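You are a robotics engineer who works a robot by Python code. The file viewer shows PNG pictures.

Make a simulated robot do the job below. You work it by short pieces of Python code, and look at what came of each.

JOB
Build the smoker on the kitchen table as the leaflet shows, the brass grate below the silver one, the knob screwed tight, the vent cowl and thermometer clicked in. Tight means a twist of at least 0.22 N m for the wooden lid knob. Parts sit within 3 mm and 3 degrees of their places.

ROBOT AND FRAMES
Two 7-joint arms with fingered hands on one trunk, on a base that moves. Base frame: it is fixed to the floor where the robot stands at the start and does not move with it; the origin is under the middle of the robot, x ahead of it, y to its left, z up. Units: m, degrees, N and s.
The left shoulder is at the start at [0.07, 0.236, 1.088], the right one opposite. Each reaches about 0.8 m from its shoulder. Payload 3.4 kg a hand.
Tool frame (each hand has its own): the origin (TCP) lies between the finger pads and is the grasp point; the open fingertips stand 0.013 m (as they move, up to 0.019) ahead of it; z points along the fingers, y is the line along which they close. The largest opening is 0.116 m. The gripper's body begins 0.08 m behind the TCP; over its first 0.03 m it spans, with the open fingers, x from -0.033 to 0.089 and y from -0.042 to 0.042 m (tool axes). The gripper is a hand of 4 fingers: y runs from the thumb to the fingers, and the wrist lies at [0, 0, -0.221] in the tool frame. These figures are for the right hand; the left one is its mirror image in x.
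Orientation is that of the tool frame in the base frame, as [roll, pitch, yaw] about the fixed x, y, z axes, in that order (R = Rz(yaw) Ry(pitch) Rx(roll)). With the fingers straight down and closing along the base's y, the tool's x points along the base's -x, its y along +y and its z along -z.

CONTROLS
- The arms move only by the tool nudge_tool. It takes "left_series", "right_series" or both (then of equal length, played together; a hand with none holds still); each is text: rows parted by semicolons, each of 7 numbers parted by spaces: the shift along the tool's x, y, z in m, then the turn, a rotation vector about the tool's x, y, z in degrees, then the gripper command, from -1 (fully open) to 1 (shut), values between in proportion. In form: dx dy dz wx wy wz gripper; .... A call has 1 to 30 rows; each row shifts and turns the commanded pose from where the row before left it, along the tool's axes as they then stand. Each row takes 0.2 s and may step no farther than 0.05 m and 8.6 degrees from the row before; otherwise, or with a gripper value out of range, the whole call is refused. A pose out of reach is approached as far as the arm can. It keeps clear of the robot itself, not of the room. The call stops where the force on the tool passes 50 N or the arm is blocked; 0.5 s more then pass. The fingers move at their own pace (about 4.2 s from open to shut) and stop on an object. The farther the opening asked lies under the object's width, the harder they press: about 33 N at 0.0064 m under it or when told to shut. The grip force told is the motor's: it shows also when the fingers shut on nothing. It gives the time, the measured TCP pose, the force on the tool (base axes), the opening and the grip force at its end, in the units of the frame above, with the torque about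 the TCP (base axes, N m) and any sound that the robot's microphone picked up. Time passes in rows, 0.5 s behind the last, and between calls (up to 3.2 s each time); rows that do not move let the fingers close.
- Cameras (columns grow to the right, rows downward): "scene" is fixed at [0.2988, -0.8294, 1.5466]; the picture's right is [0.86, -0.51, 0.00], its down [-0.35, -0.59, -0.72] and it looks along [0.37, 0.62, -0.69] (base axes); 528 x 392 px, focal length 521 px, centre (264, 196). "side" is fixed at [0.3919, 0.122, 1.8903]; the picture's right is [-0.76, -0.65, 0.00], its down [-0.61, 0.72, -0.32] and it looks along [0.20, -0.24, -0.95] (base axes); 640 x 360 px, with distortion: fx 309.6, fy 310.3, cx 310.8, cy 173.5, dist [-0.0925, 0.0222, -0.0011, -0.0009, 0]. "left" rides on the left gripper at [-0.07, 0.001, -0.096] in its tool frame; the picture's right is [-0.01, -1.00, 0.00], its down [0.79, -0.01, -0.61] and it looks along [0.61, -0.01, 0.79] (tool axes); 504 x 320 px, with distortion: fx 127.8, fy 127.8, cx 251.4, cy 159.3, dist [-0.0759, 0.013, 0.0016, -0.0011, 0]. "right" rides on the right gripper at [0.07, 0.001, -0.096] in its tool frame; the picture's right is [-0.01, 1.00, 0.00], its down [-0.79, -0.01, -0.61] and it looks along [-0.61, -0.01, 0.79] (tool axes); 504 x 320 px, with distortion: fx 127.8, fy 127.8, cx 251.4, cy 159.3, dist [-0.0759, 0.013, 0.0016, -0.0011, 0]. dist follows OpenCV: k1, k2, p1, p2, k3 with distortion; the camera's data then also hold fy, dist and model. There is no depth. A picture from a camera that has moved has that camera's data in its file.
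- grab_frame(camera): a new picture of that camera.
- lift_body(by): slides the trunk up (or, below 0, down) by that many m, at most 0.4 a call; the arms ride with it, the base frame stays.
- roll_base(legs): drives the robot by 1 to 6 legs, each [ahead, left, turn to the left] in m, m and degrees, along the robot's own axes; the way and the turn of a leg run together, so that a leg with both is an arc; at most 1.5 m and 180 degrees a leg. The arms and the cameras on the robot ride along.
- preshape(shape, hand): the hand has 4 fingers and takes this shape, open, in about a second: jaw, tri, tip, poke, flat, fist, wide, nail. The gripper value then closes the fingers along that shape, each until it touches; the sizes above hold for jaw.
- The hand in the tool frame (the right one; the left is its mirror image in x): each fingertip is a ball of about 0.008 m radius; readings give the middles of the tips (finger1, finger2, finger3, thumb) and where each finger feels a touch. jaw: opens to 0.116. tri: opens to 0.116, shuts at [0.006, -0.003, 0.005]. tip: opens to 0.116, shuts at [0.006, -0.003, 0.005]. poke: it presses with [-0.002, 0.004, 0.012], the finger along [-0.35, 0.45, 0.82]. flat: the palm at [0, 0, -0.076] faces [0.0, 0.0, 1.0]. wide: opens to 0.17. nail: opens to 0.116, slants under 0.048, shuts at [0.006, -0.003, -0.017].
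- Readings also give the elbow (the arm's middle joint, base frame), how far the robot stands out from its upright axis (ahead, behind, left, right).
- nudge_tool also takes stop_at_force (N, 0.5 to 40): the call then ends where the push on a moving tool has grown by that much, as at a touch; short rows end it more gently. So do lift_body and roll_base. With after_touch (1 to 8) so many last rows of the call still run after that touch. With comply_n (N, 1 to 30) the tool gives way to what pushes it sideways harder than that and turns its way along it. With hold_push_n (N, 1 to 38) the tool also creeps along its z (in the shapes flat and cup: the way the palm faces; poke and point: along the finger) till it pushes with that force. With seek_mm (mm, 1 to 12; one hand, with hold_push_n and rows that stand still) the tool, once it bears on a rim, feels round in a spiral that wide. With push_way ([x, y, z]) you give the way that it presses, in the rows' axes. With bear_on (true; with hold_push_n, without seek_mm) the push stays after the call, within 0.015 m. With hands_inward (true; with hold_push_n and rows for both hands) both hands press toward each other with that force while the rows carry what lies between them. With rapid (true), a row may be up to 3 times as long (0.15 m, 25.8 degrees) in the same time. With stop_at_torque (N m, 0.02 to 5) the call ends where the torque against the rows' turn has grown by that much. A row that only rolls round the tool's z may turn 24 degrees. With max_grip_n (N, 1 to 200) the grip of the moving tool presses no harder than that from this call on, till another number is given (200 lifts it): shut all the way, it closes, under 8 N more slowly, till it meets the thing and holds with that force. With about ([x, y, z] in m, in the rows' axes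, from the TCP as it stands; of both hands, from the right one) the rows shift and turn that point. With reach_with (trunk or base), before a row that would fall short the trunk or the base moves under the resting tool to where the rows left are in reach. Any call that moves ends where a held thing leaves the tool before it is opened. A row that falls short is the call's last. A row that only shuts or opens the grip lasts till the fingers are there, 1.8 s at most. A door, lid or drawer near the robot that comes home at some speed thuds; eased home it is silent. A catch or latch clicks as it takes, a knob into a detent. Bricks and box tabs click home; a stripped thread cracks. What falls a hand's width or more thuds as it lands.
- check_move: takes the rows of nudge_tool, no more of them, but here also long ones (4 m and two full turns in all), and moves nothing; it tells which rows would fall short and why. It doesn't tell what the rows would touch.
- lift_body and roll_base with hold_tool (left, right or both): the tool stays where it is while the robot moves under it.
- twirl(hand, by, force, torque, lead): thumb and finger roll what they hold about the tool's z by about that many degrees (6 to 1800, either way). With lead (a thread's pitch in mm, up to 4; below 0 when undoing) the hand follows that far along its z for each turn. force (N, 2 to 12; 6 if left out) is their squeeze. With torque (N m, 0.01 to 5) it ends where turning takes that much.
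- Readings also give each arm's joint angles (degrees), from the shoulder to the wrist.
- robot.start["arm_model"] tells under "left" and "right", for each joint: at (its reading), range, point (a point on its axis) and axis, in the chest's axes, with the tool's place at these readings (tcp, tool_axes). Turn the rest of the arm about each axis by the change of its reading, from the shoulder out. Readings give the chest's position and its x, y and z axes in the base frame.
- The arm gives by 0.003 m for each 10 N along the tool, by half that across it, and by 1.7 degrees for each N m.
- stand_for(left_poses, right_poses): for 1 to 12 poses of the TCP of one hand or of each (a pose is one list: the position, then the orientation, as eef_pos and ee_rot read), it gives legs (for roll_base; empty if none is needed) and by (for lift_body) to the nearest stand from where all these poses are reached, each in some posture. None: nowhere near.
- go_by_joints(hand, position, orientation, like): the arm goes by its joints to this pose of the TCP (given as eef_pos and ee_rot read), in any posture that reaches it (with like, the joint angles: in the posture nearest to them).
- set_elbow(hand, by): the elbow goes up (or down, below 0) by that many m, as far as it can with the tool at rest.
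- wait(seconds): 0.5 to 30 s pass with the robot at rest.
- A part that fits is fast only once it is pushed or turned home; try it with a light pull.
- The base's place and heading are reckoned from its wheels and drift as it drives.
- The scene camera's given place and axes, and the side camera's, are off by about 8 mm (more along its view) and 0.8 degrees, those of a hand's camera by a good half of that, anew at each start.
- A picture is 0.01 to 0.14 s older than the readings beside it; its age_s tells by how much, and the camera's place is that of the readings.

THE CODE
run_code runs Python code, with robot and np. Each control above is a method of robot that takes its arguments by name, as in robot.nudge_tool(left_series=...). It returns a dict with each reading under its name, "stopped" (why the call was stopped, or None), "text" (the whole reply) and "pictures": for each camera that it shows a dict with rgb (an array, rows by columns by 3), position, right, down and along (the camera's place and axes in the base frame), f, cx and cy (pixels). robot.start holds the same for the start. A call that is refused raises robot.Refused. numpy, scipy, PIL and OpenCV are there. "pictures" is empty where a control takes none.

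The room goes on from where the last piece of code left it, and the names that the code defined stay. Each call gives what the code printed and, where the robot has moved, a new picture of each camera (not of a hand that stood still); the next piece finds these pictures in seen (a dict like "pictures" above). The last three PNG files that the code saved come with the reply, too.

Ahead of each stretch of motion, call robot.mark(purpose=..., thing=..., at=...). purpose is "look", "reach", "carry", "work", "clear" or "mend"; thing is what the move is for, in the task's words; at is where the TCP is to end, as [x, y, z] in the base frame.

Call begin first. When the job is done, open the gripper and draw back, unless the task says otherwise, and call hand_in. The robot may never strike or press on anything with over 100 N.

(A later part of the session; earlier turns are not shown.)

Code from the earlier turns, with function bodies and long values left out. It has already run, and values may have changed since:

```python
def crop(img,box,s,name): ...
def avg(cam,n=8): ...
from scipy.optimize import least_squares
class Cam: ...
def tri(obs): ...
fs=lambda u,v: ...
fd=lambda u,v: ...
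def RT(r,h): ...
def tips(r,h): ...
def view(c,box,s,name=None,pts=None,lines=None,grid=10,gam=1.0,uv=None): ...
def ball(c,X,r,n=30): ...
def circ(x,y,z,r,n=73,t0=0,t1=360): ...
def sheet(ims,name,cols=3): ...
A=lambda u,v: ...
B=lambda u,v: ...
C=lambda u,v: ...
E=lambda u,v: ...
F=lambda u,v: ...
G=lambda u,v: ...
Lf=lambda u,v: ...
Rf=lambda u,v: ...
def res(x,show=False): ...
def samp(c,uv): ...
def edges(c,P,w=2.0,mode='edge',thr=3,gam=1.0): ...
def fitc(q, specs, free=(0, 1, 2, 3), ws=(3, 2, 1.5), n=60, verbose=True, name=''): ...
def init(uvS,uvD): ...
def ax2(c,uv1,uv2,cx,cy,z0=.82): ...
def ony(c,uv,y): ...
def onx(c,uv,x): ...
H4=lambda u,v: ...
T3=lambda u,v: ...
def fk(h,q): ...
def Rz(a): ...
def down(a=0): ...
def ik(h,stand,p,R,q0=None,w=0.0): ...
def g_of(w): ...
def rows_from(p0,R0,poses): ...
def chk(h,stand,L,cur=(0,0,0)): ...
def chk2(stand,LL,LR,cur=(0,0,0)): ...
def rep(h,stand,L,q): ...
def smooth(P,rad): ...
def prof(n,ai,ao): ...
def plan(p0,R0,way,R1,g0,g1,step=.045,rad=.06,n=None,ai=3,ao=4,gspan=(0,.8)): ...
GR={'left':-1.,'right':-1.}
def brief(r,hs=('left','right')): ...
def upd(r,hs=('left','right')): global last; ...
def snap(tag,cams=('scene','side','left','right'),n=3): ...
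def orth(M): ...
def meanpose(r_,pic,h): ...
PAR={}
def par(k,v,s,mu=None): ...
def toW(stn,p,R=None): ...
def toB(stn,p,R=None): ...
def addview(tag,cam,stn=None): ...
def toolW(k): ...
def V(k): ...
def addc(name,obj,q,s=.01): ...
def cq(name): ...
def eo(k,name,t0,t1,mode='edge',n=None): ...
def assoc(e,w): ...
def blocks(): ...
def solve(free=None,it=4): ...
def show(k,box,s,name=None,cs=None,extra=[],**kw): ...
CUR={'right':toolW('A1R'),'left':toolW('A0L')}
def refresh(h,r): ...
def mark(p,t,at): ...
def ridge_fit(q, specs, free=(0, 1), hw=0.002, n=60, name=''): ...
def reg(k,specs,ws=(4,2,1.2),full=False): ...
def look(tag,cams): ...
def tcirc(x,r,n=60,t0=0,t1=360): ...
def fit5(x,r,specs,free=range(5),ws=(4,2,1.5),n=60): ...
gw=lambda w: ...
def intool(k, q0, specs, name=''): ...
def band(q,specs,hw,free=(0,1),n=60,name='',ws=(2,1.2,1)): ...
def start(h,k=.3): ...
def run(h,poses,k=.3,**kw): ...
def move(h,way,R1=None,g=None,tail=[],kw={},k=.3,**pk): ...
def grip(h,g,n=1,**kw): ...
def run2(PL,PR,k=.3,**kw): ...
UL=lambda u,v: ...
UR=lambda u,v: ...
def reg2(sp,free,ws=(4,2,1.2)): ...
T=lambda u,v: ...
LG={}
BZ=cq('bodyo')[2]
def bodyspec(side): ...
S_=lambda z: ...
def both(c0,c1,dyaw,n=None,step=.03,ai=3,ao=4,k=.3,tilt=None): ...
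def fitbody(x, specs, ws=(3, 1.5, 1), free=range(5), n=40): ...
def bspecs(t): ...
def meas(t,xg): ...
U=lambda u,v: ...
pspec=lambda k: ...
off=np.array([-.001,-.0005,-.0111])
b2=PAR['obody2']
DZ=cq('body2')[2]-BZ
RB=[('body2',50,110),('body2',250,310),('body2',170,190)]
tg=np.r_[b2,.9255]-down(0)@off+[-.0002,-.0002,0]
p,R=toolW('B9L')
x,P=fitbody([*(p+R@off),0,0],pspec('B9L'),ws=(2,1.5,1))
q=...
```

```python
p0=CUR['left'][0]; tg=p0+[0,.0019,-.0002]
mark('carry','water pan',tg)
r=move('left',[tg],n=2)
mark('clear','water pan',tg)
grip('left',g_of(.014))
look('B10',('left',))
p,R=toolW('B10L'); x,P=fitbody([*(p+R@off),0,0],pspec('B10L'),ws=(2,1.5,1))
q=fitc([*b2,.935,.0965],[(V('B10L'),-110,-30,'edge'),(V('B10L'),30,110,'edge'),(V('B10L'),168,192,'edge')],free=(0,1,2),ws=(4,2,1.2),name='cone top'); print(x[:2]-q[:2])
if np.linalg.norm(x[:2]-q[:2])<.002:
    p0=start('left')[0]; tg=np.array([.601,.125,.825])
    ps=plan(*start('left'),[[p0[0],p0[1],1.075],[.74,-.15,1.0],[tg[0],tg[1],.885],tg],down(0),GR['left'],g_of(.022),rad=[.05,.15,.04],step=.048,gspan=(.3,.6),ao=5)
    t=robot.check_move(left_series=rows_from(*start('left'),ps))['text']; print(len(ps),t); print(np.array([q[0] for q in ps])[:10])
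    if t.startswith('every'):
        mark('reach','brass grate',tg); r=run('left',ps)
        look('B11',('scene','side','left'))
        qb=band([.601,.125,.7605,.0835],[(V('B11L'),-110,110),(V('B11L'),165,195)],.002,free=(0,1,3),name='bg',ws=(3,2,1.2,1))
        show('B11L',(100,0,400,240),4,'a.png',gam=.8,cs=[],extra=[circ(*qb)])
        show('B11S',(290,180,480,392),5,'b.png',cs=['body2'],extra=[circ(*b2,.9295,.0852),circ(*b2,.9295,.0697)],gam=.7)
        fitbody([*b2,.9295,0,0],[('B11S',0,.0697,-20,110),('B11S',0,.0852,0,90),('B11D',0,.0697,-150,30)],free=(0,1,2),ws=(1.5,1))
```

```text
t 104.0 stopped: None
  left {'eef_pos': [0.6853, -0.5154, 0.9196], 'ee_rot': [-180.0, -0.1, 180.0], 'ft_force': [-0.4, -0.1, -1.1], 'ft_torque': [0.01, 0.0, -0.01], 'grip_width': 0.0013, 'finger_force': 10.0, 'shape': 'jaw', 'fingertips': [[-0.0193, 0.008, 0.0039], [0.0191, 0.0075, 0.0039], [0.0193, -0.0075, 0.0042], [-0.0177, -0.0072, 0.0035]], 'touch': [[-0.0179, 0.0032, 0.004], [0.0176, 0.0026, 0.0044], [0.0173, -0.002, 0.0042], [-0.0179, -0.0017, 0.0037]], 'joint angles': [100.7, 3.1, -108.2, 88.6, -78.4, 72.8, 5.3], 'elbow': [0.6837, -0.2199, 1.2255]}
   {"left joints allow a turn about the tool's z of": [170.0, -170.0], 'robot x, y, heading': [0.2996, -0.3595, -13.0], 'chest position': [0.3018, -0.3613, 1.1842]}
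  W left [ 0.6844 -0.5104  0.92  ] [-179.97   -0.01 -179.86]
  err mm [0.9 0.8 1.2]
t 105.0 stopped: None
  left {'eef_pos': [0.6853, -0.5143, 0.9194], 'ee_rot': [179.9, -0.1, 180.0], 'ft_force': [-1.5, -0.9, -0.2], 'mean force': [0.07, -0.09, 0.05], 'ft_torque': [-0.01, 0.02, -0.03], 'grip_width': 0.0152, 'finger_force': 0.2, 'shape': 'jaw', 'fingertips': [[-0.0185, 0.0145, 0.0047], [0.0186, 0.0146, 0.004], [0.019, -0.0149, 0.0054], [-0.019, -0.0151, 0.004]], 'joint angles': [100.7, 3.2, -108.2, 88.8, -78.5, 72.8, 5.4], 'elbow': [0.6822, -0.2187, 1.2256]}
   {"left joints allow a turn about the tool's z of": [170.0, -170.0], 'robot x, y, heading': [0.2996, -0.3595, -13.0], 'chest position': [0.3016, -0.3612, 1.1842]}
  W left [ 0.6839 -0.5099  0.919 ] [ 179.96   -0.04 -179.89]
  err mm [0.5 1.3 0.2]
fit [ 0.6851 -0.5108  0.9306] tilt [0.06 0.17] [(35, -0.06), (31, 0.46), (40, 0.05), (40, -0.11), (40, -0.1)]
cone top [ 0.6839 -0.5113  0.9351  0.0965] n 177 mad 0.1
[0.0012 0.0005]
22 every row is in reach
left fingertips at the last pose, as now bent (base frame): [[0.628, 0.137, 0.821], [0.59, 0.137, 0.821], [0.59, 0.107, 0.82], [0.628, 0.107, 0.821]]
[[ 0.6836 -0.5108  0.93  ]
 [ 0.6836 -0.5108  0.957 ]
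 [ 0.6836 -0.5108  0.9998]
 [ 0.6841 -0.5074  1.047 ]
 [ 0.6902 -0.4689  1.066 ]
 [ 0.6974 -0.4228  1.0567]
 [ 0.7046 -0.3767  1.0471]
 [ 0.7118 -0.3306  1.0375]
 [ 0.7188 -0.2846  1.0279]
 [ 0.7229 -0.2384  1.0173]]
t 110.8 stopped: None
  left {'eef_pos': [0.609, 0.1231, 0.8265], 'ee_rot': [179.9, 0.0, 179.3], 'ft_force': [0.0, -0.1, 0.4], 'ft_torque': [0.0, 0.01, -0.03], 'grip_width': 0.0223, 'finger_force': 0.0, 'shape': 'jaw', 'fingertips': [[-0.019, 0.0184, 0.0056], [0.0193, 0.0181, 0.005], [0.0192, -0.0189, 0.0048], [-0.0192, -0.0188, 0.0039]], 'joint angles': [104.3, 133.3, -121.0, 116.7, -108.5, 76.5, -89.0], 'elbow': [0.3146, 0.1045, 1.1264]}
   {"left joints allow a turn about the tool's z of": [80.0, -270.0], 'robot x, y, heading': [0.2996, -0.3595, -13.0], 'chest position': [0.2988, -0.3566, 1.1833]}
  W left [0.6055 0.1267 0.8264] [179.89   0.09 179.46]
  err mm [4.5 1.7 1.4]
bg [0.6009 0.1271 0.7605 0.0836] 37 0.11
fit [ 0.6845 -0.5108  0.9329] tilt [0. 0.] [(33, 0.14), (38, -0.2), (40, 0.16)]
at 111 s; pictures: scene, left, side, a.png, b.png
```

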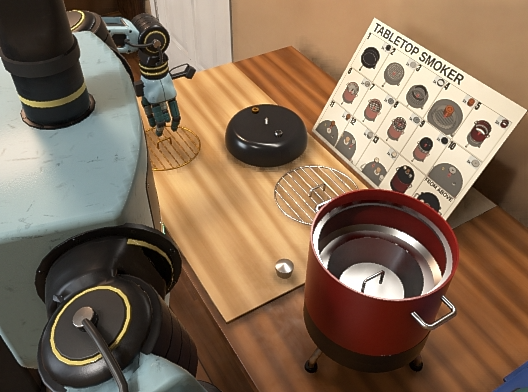

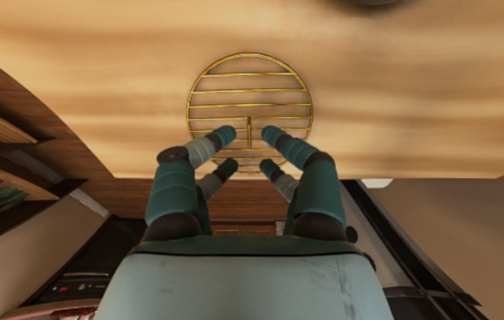

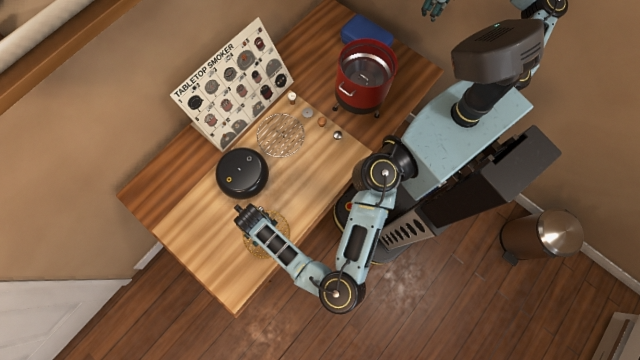

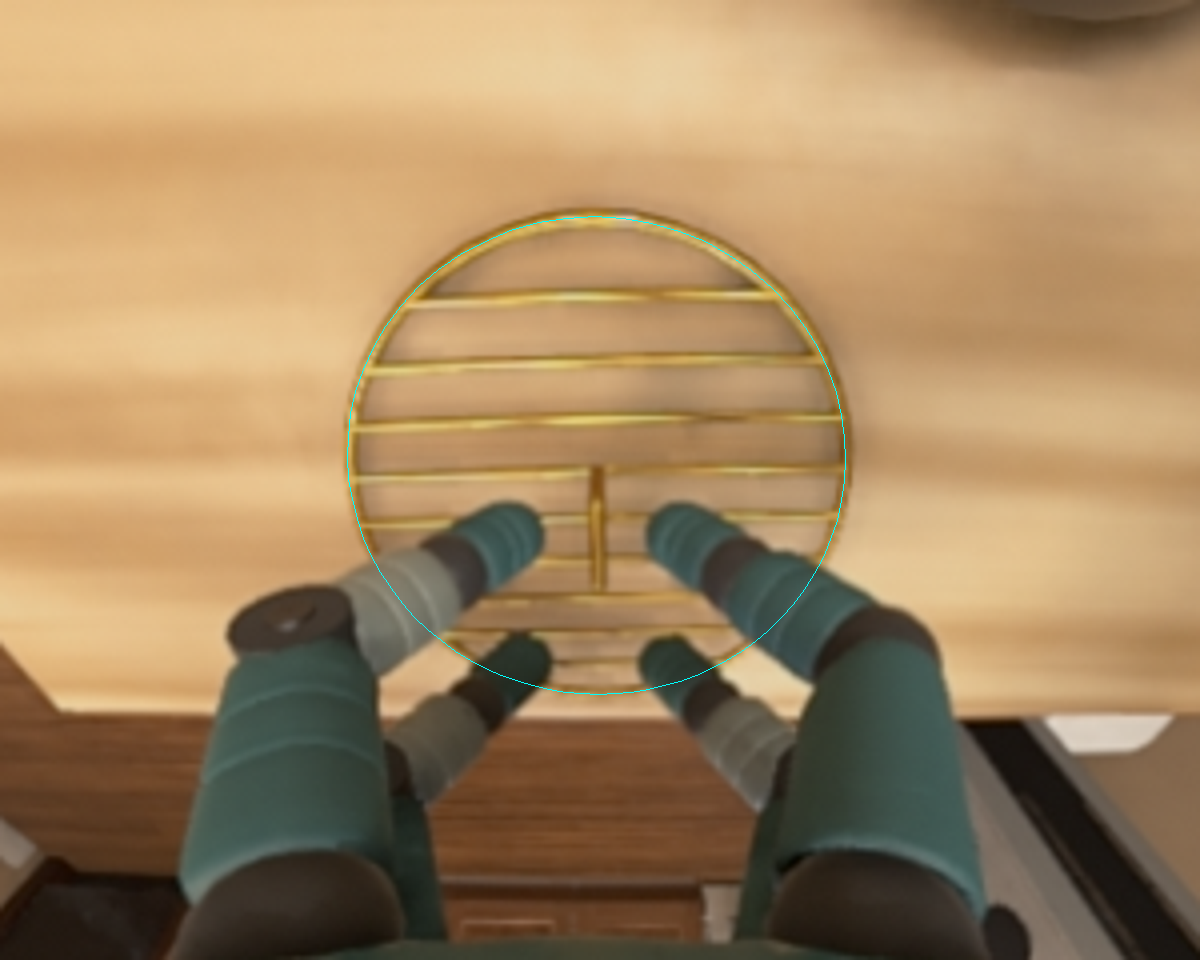

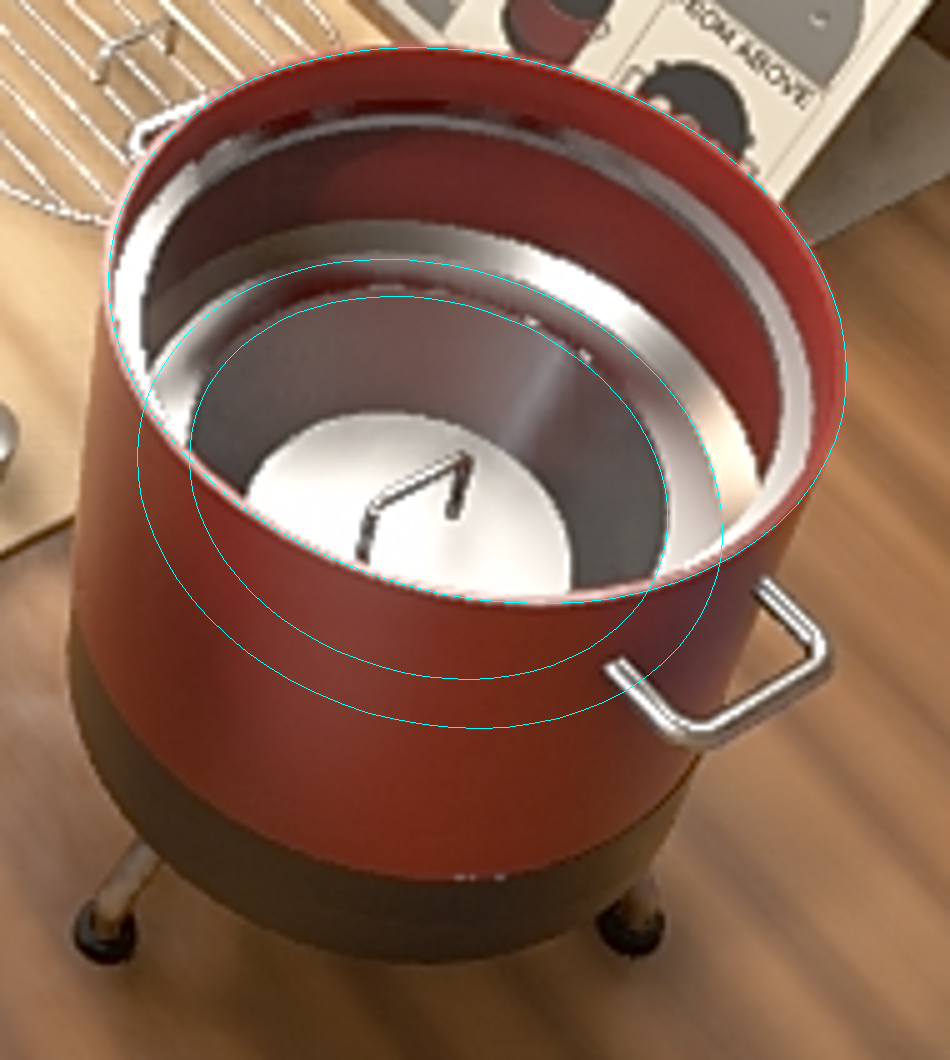

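```python
def baryaw(c,q,dx,mode='bright',z=None,yaw0=0,L=.05):
    z=q[2] if z is None else z; out=[]
    for d in dx:
        P=np.stack([np.full(40,d),np.linspace(-L,L,40),np.zeros(40)],1)@Rz(yaw0).T+[q[0],q[1],z]
        e,n,ok=edges(c,P,2.5,mode,thr=1.5); W_=c.onz(e[ok],z)
        o=least_squares(lambda a:(W_[:,0]-a[0]+a[1]*(W_[:,1]-q[1]))*1000,[q[0]+d,0],loss='cauchy',f_scale=.3); out.append((o.x[0]-d,np.degrees(o.x[1])))
    print('bars',np.array(out).T); return np.median(np.array(out),0)
yb=baryaw(V('B11L'),qb,[.0167,.0334,.05])[1]
tg=np.r_[qb[:2],.7785]; Rb=down(yb)
mark('reach','brass grate',tg)
r=move('left',[tg+[0,0,.003]],Rb,g=g_of(.015),step=.015,k=.4)
look('B12',('left',))
qb=band(qb,[(V('B12L'),-100,100),(V('B12L'),170,190)],.002,free=(0,1,2),name='bg',ws=(3,2,1.2,1))
xb=baryaw(V('B12L'),qb,[.0167,.0334,.05])
p,R=toolW('B12L'); print('rel',qb[:3]-p)
show('B12L',(120,20,380,230),4.5,'a.png',gam=.8,cs=[],extra=[circ(*qb)])
```

```text
bars [[0.5999 0.6001 0.5999]
 [1.7751 1.6458 1.7357]]
t 112.2 stopped: None
  left {'eef_pos': [0.6068, 0.1223, 0.781], 'ee_rot': [-179.7, 0.2, -178.7], 'ft_force': [-0.5, 0.7, 0.1], 'ft_torque': [0.03, 0.03, 0.0], 'grip_width': 0.0138, 'finger_force': 0.0, 'shape': 'jaw', 'fingertips': [[-0.0186, 0.0159, 0.0049], [0.0187, 0.0146, 0.0059], [0.0191, -0.0146, 0.0055], [-0.0189, -0.0163, 0.0047]], 'joint angles': [105.1, 130.6, -129.4, 111.8, -110.4, 68.4, -86.9], 'elbow': [0.3254, 0.107, 1.1222]}
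   {"left joints allow a turn about the tool's z of": [90.0, -270.0], 'robot x, y, heading': [0.2996, -0.3595, -13.0], 'chest position': [0.2989, -0.3565, 1.1833]}
  W left [0.6035 0.1268 0.781 ] [-179.73    0.2  -178.53]
  err mm [ 2.5 -0.4 -0.5]
bg [0.6016 0.1265 0.7575 0.0836] 92 0.12
bars [[ 0.6019  0.6     0.6017]
 [-1.504   1.5263 -0.52  ]]
rel [-0.0019 -0.0002 -0.0235]
at 112 s; pictures: scene, left, side, a.png
```

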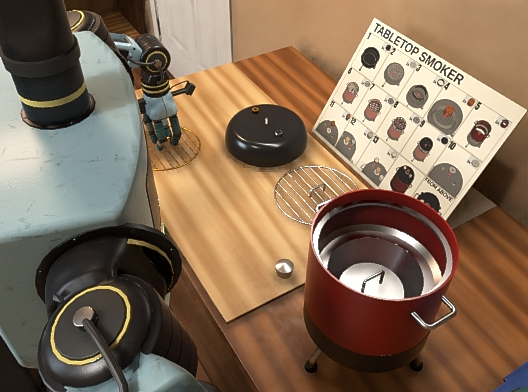

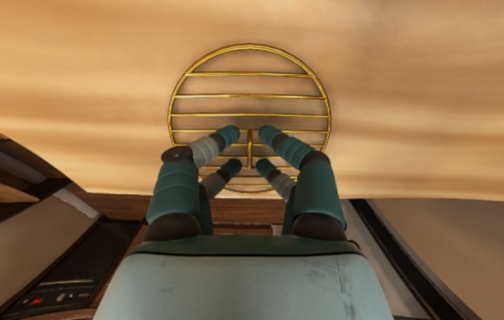

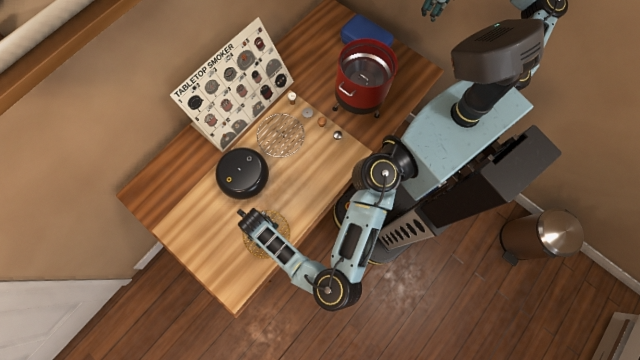

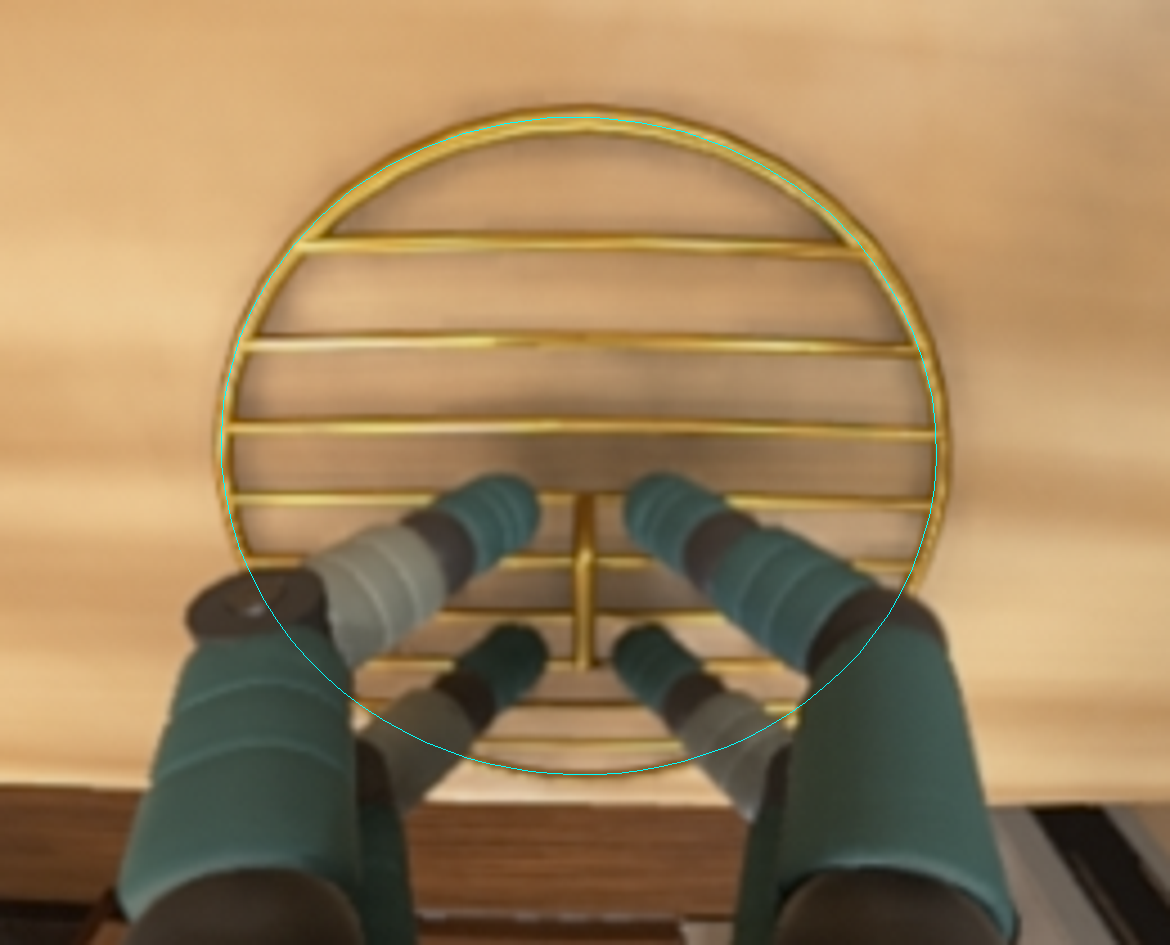

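```python
q_=band([.6025,.1265,.760,.0826],[(V('B12L'),-100,100),(V('B12L'),170,190)],.002,free=(0,1,3),name='bg')
band([.601,.127,.760,.0826],[(V('B11L'),-100,100),(V('B11L'),170,190)],.002,free=(0,1,3),name='bg B11')
CUR['left']=toolW('B12L')
tg=np.array([(q_[0]+qb[0])/2,.1266,.7782])
r=move('left',[tg],down(1.5),n=1,k=.9,tail=[1.,1.,1.],kw=dict(max_grip_n=7))
look('B13',('left',))
q_=band(q_,[(V('B13L'),-100,100),(V('B13L'),170,190)],.002,free=(0,1,2),name='bg'); p,R=toolW('B13L'); off=R.T@(q_[:3]-p); print(off)
```

```text
bg [0.6031 0.1266 0.76   0.0819] 90 0.11
bg B11 [0.6018 0.126  0.76   0.0823] 83 0.14
t 113.9 stopped: None
  left {'eef_pos': [0.6044, 0.1232, 0.7773], 'ee_rot': [180.0, -0.3, -178.7], 'ft_force': [-0.2, 0.2, 0.2], 'mean force': [-0.13, -0.1, -0.09], 'ft_torque': [0.0, -0.03, -0.03], 'grip_width': 0.0, 'finger_force': 6.4, 'shape': 'jaw', 'fingertips': [[-0.0194, 0.0081, 0.0055], [0.019, 0.0084, 0.005], [0.0187, -0.0085, 0.0051], [-0.0195, -0.0071, 0.0053]], 'touch': [[-0.0161, 0.0036, 0.0046], [0.0165, 0.0021, 0.0049], [0.0171, -0.0014, 0.0046], [-0.0155, -0.0012, 0.0045]], 'joint angles': [105.0, 130.2, -130.1, 111.5, -110.8, 68.1, -86.5], 'elbow': [0.327, 0.1081, 1.1238]}
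   {"left joints allow a turn about the tool's z of": [90.0, -270.0], 'robot x, y, heading': [0.2996, -0.3595, -13.0], 'chest position': [0.2989, -0.3565, 1.1832]}
  W left [0.6015 0.1279 0.7775] [ 179.98   -0.3  -178.55]
  err mm [-0.8  1.3 -0.7]
bg [0.6025 0.1276 0.7604 0.0819] 96 0.11
[-0.0011 -0.0003  0.0171]
at 114 s; pictures: scene, left, side
```

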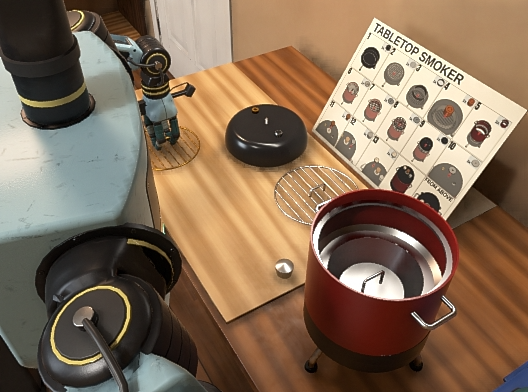

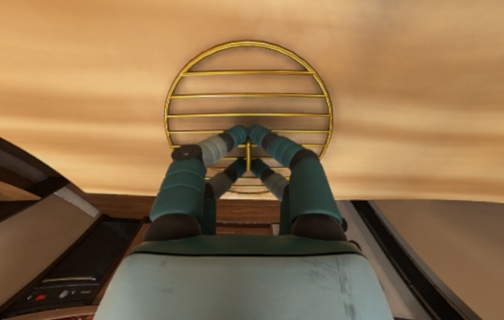

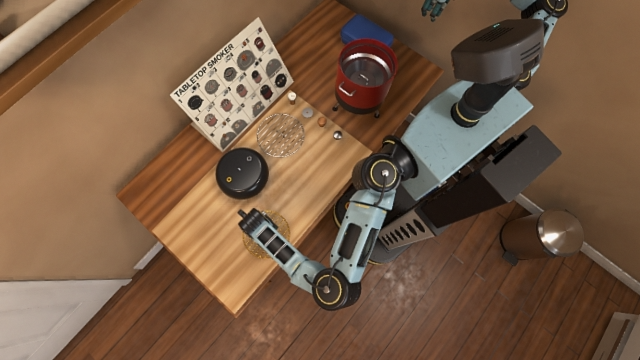

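```python
def band5(x,rr,specs,hw=.002,ws=(3,2,1.2,1),n=60,free=range(5)):
    x=np.array(x,float); free=list(free)
    for w in ws:
        D=[]
        for c,t0,t1 in specs:
            a=edges(c,tcirc(x,rr-hw,n,t0,t1),w,thr=1.5); b=edges(c,tcirc(x,rr+hw,n,t0,t1),w,thr=1.5)
            D.append(((a[0]+b[0])/2,a[1],a[2]&b[2]&(np.linalg.norm(a[0]-b[0],axis=1)>1)))
        def f(y):
            xx=x.copy(); xx[free]=y
            return np.concatenate([((c.proj(tcirc(xx,rr,n,t0,t1))-e)*nn).sum(1)[ok] for (c,t0,t1),(e,nn,ok) in zip(specs,D)])
        o=least_squares(f,x[free],loss='cauchy',f_scale=0.3,x_scale=.001); x[free]=o.x
    print('band5',x[:3],np.degrees(x[3:]),len(o.fun),round(np.median(abs(o.fun)),2)); return x
mark('carry','brass grate',[*b2,.950])
p0=start('left')[0]
r=move('left',[p0+[0,0,.03]],n=3,ao=1.5)
look('B14',('left','scene'))
p,R=toolW('B14L'); x=band5([*(p+R@off),0,0],.0819,[(V('B14L'),-100,100),(V('B14L'),170,190)]); off2=R.T@(x[:3]-p); print(off2)
tg=np.r_[b2,1.0]-down(0)@off
ps=plan(*start('left'),[[p0[0]+.01,p0[1]-.01,.89],[.74,-.14,1.02],[tg[0],tg[1],1.105],tg],down(0),1,1,rad=[.06,.2,.05],step=.042,ai=2,ao=7)
t=robot.check_move(left_series=rows_from(*start('left'),ps))['text']; print(len(ps),t)
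if t.startswith('every') and np.abs(np.degrees(x[3:])).max()<4 and abs(off2[2]-off[2])<.002 and all(r['left_touch']):
    r=run('left',ps)
    look('B15',('scene','side','left'))
    reg('B15L',[('body2',-110,110),('body2',170,190)])
    p,R=toolW('B15L'); x=band5([*(p+R@off),0,0],.0819,[(V('B15L'),-100,100),(V('B15L'),170,190),(V('B15S'),130,340)]); print(R.T@(x[:3]-p),b2)
    show('B15L',(80,0,420,260),4,'a.png',cs=['body2'],extra=[tcirc(x,.0819)],gam=.7)
    show('B15S',(290,150,490,340),5,'b.png',cs=['body2'],extra=[tcirc(x,.0819)],gam=.7)
```

```text
t 115.1 stopped: None
  left {'eef_pos': [0.607, 0.1247, 0.808], 'ee_rot': [180.0, -0.3, -178.7], 'ft_force': [0.2, 0.1, -0.9], 'ft_torque': [0.04, -0.03, 0.0], 'grip_width': 0.0, 'finger_force': 6.4, 'shape': 'jaw', 'fingertips': [[-0.0194, 0.0081, 0.0055], [0.019, 0.0084, 0.005], [0.0187, -0.0085, 0.0051], [-0.0195, -0.0071, 0.0053]], 'touch': [[-0.0156, 0.0031, 0.005], [0.0165, 0.002, 0.0047], [0.0174, -0.0019, 0.0049], [-0.016, -0.0021, 0.0043]], 'joint angles': [103.7, 132.0, -124.1, 114.5, -109.0, 72.9, -87.1], 'elbow': [0.3201, 0.105, 1.1274]}
   {"left joints allow a turn about the tool's z of": [90.0, -270.0], 'robot x, y, heading': [0.2996, -0.3595, -13.0], 'chest position': [0.3003, -0.3576, 1.1843]}
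  W left [0.604  0.1289 0.8084] [ 179.98   -0.2  -178.49]
  err mm [1.9 2.  0.4]
band5 [0.6051 0.1285 0.7923] [-0.1153  0.9222] 108 0.11
[-0.0011 -0.0005  0.016 ]
24 every row is in reach
left fingertips at the last pose, as now bent (base frame): [[0.707, -0.508, 1.01], [0.669, -0.508, 1.01], [0.669, -0.524, 1.01], [0.707, -0.523, 1.01]]
t 121.1 stopped: None
  left {'eef_pos': [0.6877, -0.5158, 1.0133], 'ee_rot': [179.6, 0.1, 179.8], 'ft_force': [0.2, 0.2, -1.1], 'ft_torque': [0.02, -0.02, 0.0], 'grip_width': 0.0, 'finger_force': 7.0, 'shape': 'jaw', 'fingertips': [[-0.0201, 0.0077, 0.0034], [0.019, 0.0084, 0.005], [0.0187, -0.0085, 0.0051], [-0.0195, -0.0071, 0.0053]], 'touch': [[-0.0159, 0.0017, 0.0051], [0.0169, 0.0023, 0.0048], [0.0169, -0.0017, 0.0046], [-0.0157, -0.0014, 0.0051]], 'joint angles': [108.1, 4.6, -99.7, 87.3, -71.8, 83.3, 3.3], 'elbow': [0.6753, -0.2101, 1.264]}
   {"left joints allow a turn about the tool's z of": [170.0, -190.0], 'robot x, y, heading': [0.2996, -0.3595, -13.0], 'chest position': [0.3018, -0.3612, 1.1853]}
  W left [ 0.6862 -0.5112  1.0134] [ 179.62    0.14 -179.97]
  err mm [ 1.7  0.  -3.7]
B15L pose [ 0.6878 -0.5118  1.0134] n [ 1.6403 -0.6224 -0.0021 -0.2922 -1.4304  0.0213]
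band5 [ 0.6888 -0.5114  0.9956] [ 0.8716 -1.8268] 50 0.19
[-0.0009  0.0002  0.0179] [ 0.6856 -0.5115]
at 121 s; pictures: scene, left, side, a.png, b.png
```

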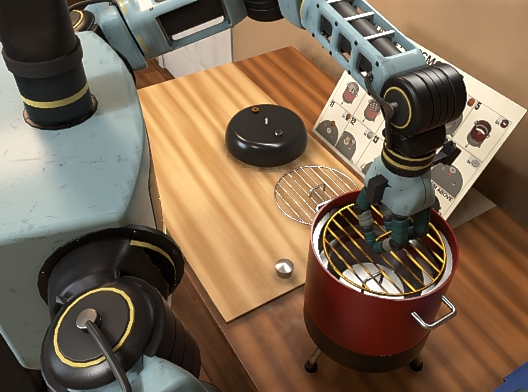

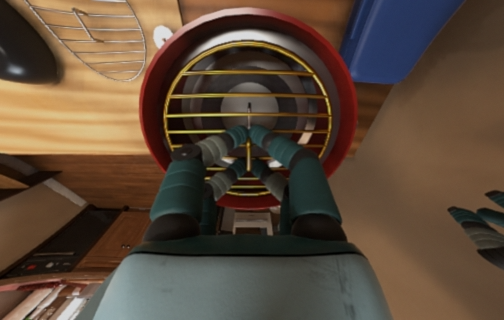

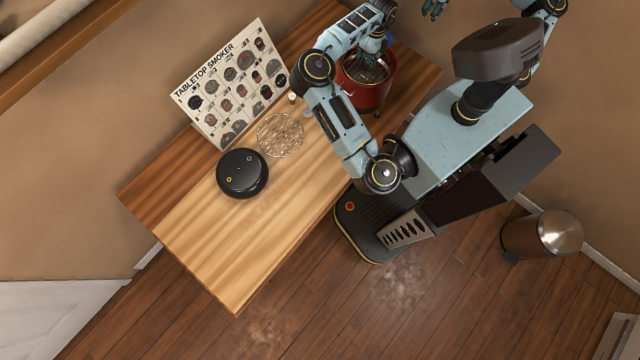

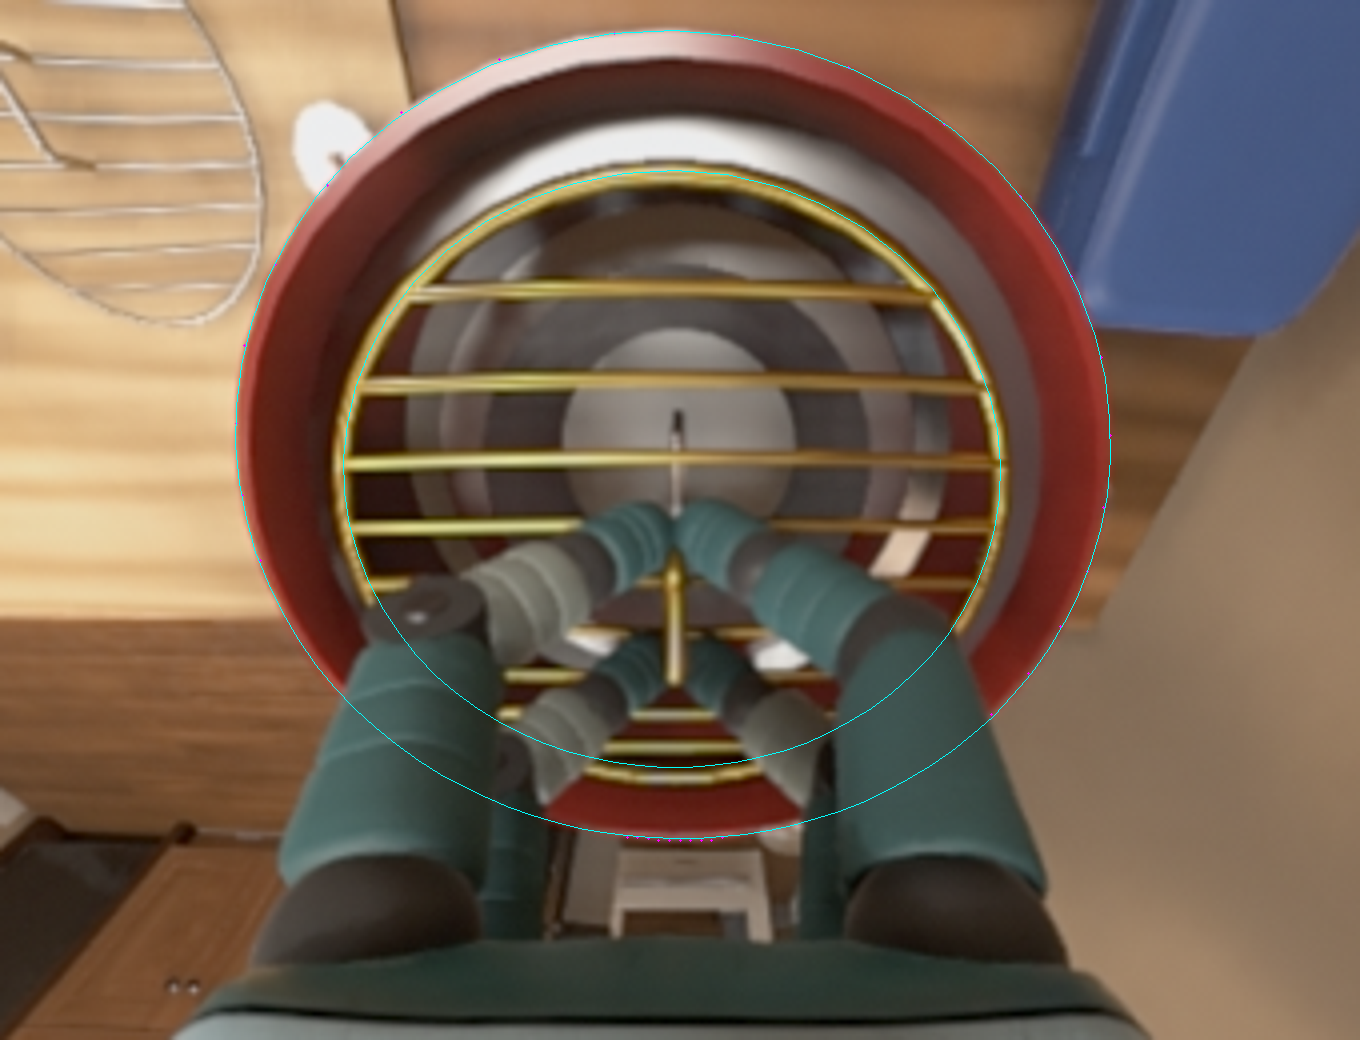

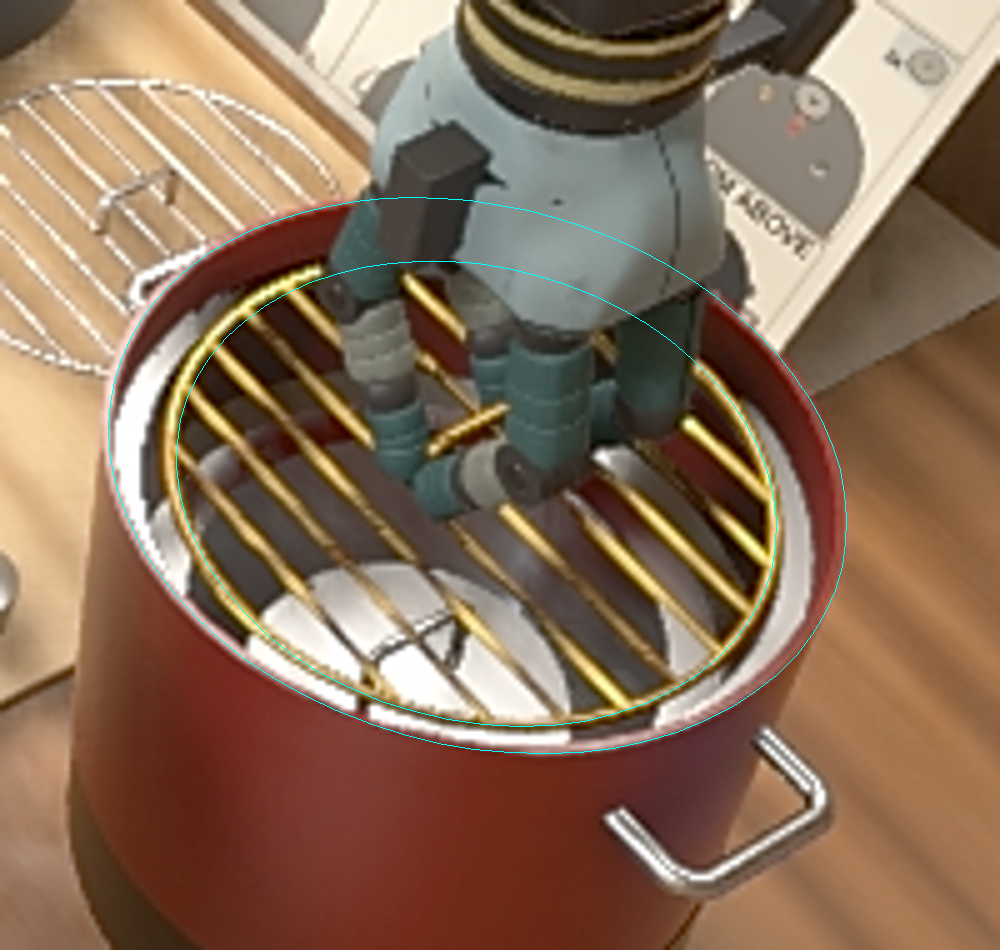

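```python
CUR['left']=toolW('B15L')
tg=np.r_[b2,.9365]-down(0)@off
mark('carry','brass grate',tg)
r=move('left',[[tg[0],tg[1],1.011],tg],down(0),n=14,ai=2,ao=3,k=.55,rad=.003,kw=dict(stop_at_force=3))
look('B16',('scene','left'))
def rel_seat(k,rr):
    p,R=toolW(k); g=p+R@off
    q=fitc([*b2,.936,.0965],[(V(k),-110,-30,'edge'),(V(k),30,110,'edge'),(V(k),168,192,'edge')],free=(0,1,2),ws=(4,2,1.2),name='cone top')
    f=fitc([*b2,.8945,cq('panf')[3]],[(V(k),-90,90,'edge')],free=(0,1),ws=(3,2,1.2),name='pan floor')
    print('grate',g,'b2',b2)
    show(k,(60,0,440,260),4,'a.png',cs=[],extra=[circ(*g,rr),circ(*q),circ(*f)],gam=.7); return g,q,f
g,q,f=rel_seat('B16L',.0819)
show('B16S',(290,150,490,340),5,'b.png',cs=['body2'],extra=[circ(*b2,g[2],.0819)],gam=.7)
```

```text
t 124.5 stopped: None
  left {'eef_pos': [0.6861, -0.5161, 0.9523], 'ee_rot': [-180.0, -0.2, 179.9], 'ft_force': [0.1, -0.4, -1.6], 'ft_torque': [0.02, -0.03, 0.02], 'grip_width': 0.0, 'finger_force': 6.9, 'shape': 'jaw', 'fingertips': [[-0.0201, 0.0077, 0.0034], [0.019, 0.0084, 0.005], [0.0187, -0.0085, 0.0051], [-0.0195, -0.0071, 0.0053]], 'touch': [[-0.0156, 0.0022, 0.0051], [0.0169, 0.0024, 0.0049], [0.0173, -0.0017, 0.0053], [-0.0163, -0.0016, 0.0047]], 'joint angles': [102.5, 4.0, -104.3, 88.6, -76.8, 77.1, 4.7], 'elbow': [0.6832, -0.218, 1.2374]}
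   {"left joints allow a turn about the tool's z of": [170.0, -190.0], 'robot x, y, heading': [0.2996, -0.3595, -13.0], 'chest position': [0.3018, -0.3613, 1.1853]}
  W left [ 0.6848 -0.5118  0.9526] [-179.93   -0.18 -179.97]
  err mm [ 0.2 -0.6 -1. ]
cone top [ 0.6833 -0.511   0.9342  0.0965] n 175 mad 0.1
pan floor [ 0.6845 -0.5104  0.8945  0.0492] n 55 mad 0.11
grate [ 0.6858 -0.5122  0.9355] b2 [ 0.6856 -0.5115]
at 124 s; pictures: scene, left, side, a.png, b.png
```

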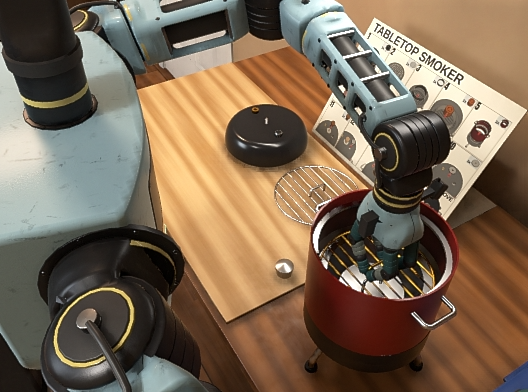

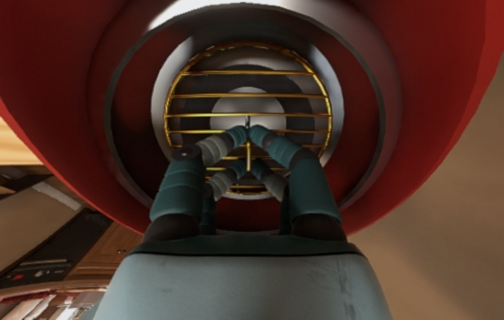

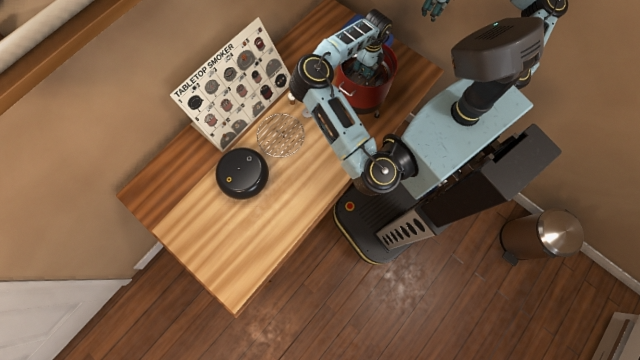

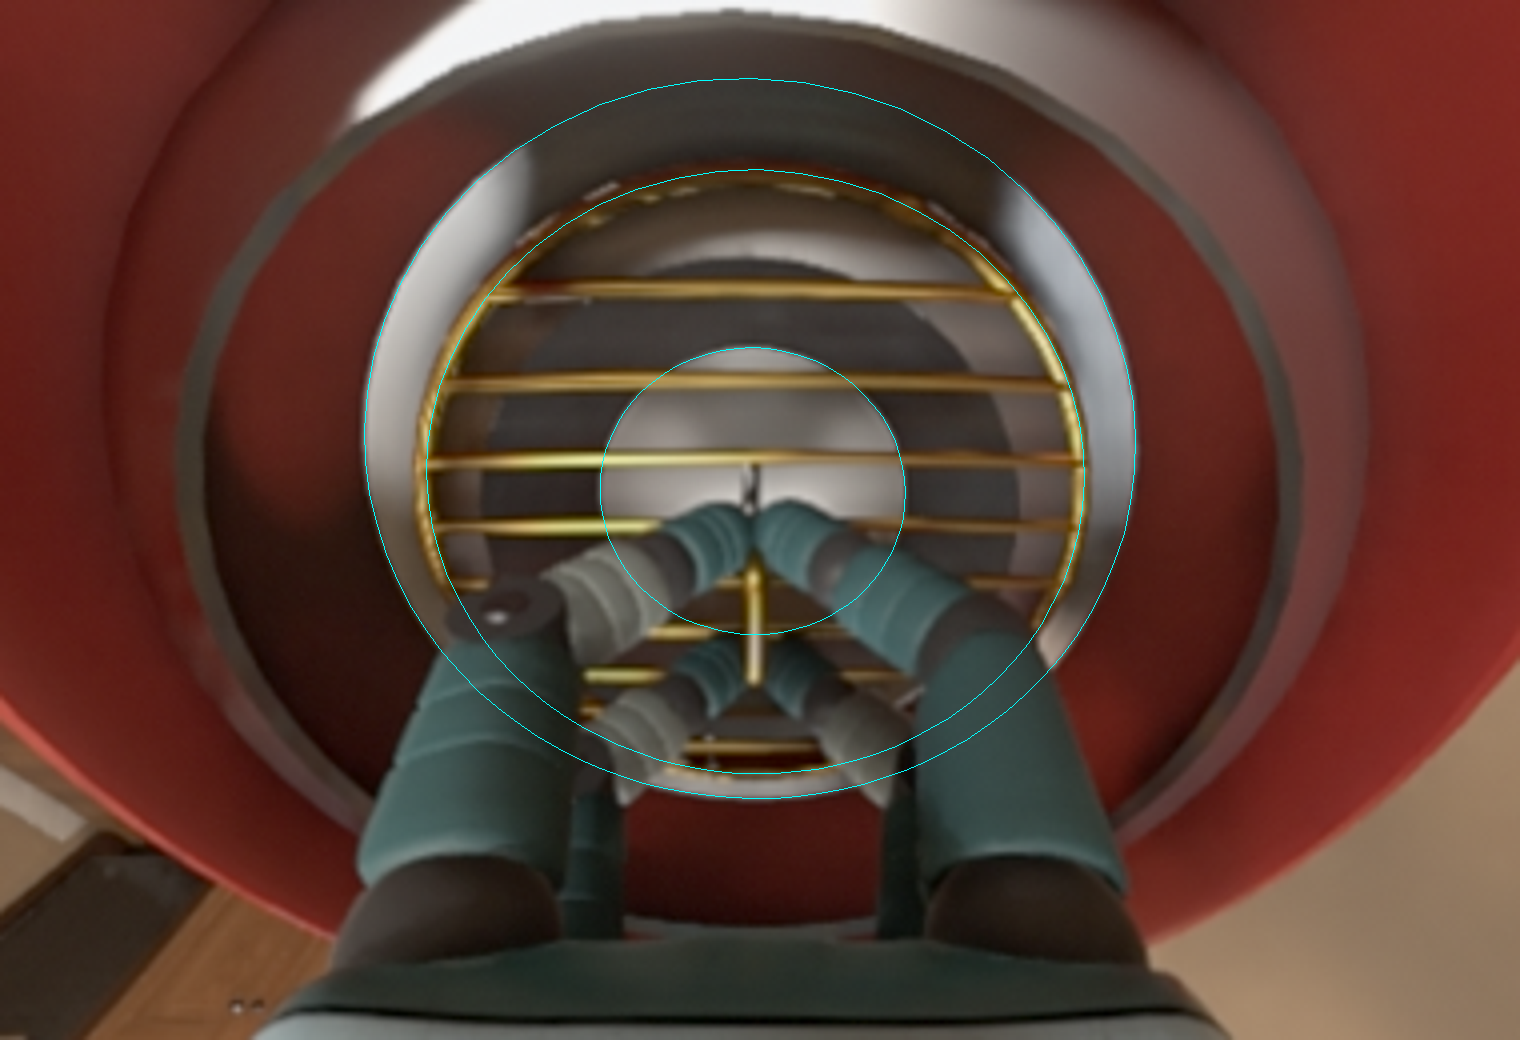

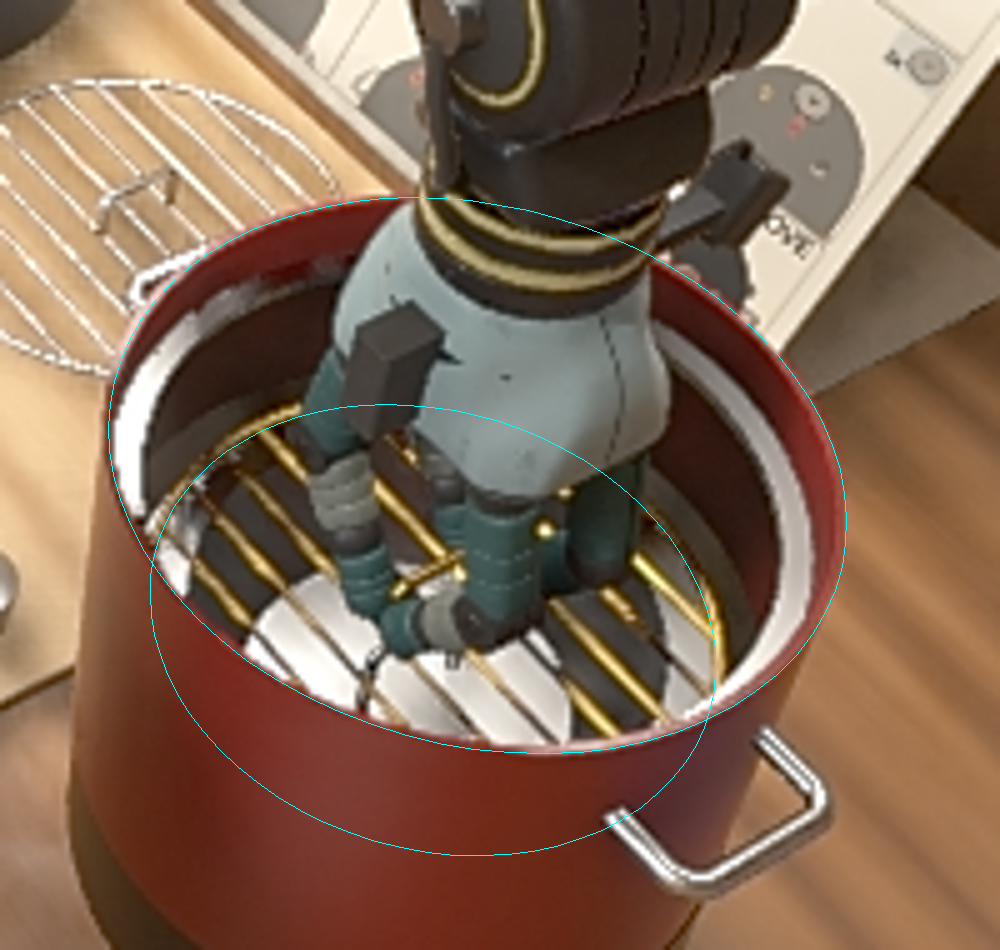

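```python
CUR['left']=toolW('B16L'); tg=CUR['left'][0]+[-.0011,.0008,-.0033]
mark('carry','brass grate',tg)
r=move('left',[tg],down(0),n=2,k=.7,kw=dict(stop_at_force=3))
mark('clear','brass grate',tg)
grip('left',g_of(.014))
look('B17',('left',))
g,q,f=rel_seat('B17L',.0819)
gg=band([*g[:2],.9328,.0819],[(V('B17L'),-100,100),(V('B17L'),170,190)],.002,free=(0,1),name='bg',ws=(1.5,1,1))
gg2=fitc([*g[:2],.9328,.0819],[(V('B17L'),-110,-40,'blue'),(V('B17L'),40,110,'blue'),(V('B17L'),170,190,'blue')],free=(0,1),name='bg',ws=(2,1.5))
```

```text
t 125.5 stopped: None
  left {'eef_pos': [0.6856, -0.5149, 0.951], 'ee_rot': [-179.9, -0.2, 179.9], 'ft_force': [-0.8, -0.2, 1.9], 'ft_torque': [-0.01, -0.05, 0.01], 'grip_width': 0.0, 'finger_force': 7.1, 'shape': 'jaw', 'fingertips': [[-0.0201, 0.0077, 0.0034], [0.0194, 0.0072, 0.0053], [0.0187, -0.0085, 0.0051], [-0.0195, -0.0071, 0.0053]], 'touch': [[-0.0163, 0.0027, 0.0047], [0.0171, 0.0014, 0.0052], [0.0162, -0.0031, 0.0054], [-0.0167, -0.0026, 0.0055]], 'joint angles': [102.3, 4.1, -104.5, 88.8, -77.0, 76.8, 4.9], 'elbow': [0.6813, -0.2156, 1.237]}
   {"left joints allow a turn about the tool's z of": [170.0, -190.0], 'robot x, y, heading': [0.2996, -0.3595, -13.0], 'chest position': [0.3017, -0.3613, 1.1853]}
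  W left [ 0.6842 -0.511   0.9504] [-179.92   -0.16 -179.91]
  err mm [0.5 0.1 1.1]
t 126.8 stopped: None
  left {'eef_pos': [0.6854, -0.5145, 0.9505], 'ee_rot': [-180.0, -0.2, 179.9], 'ft_force': [0.2, 0.1, 0.9], 'mean force': [0.22, 0.22, 0.67], 'ft_torque': [0.0, -0.01, 0.03], 'grip_width': 0.0156, 'finger_force': 0.1, 'shape': 'jaw', 'fingertips': [[-0.0187, 0.0145, 0.0046], [0.0185, 0.0154, 0.0052], [0.0188, -0.0145, 0.0047], [-0.0186, -0.0163, 0.0037]], 'joint angles': [102.3, 4.1, -104.5, 88.9, -77.0, 76.8, 4.9], 'elbow': [0.6827, -0.2157, 1.2336]}
   {"left joints allow a turn about the tool's z of": [170.0, -190.0], 'robot x, y, heading': [0.2996, -0.3595, -13.0], 'chest position': [0.3017, -0.3612, 1.1853]}
  W left [ 0.684  -0.5106  0.9499] [-179.99   -0.17 -179.89]
  err mm [0.4 0.5 0.6]
cone top [ 0.6838 -0.5105  0.9346  0.0965] n 162 mad 0.1
pan floor [ 0.6849 -0.5098  0.8945  0.0492] n 53 mad 0.1
grate [ 0.685  -0.5109  0.9328] b2 [ 0.6856 -0.5115]
bg [ 0.6848 -0.5111  0.9328  0.0819] 12 0.15
bg [ 0.6827 -0.5106  0.9328  0.0819] n 140 mad 0.24
at 127 s; pictures: scene, left, side, a.png
```

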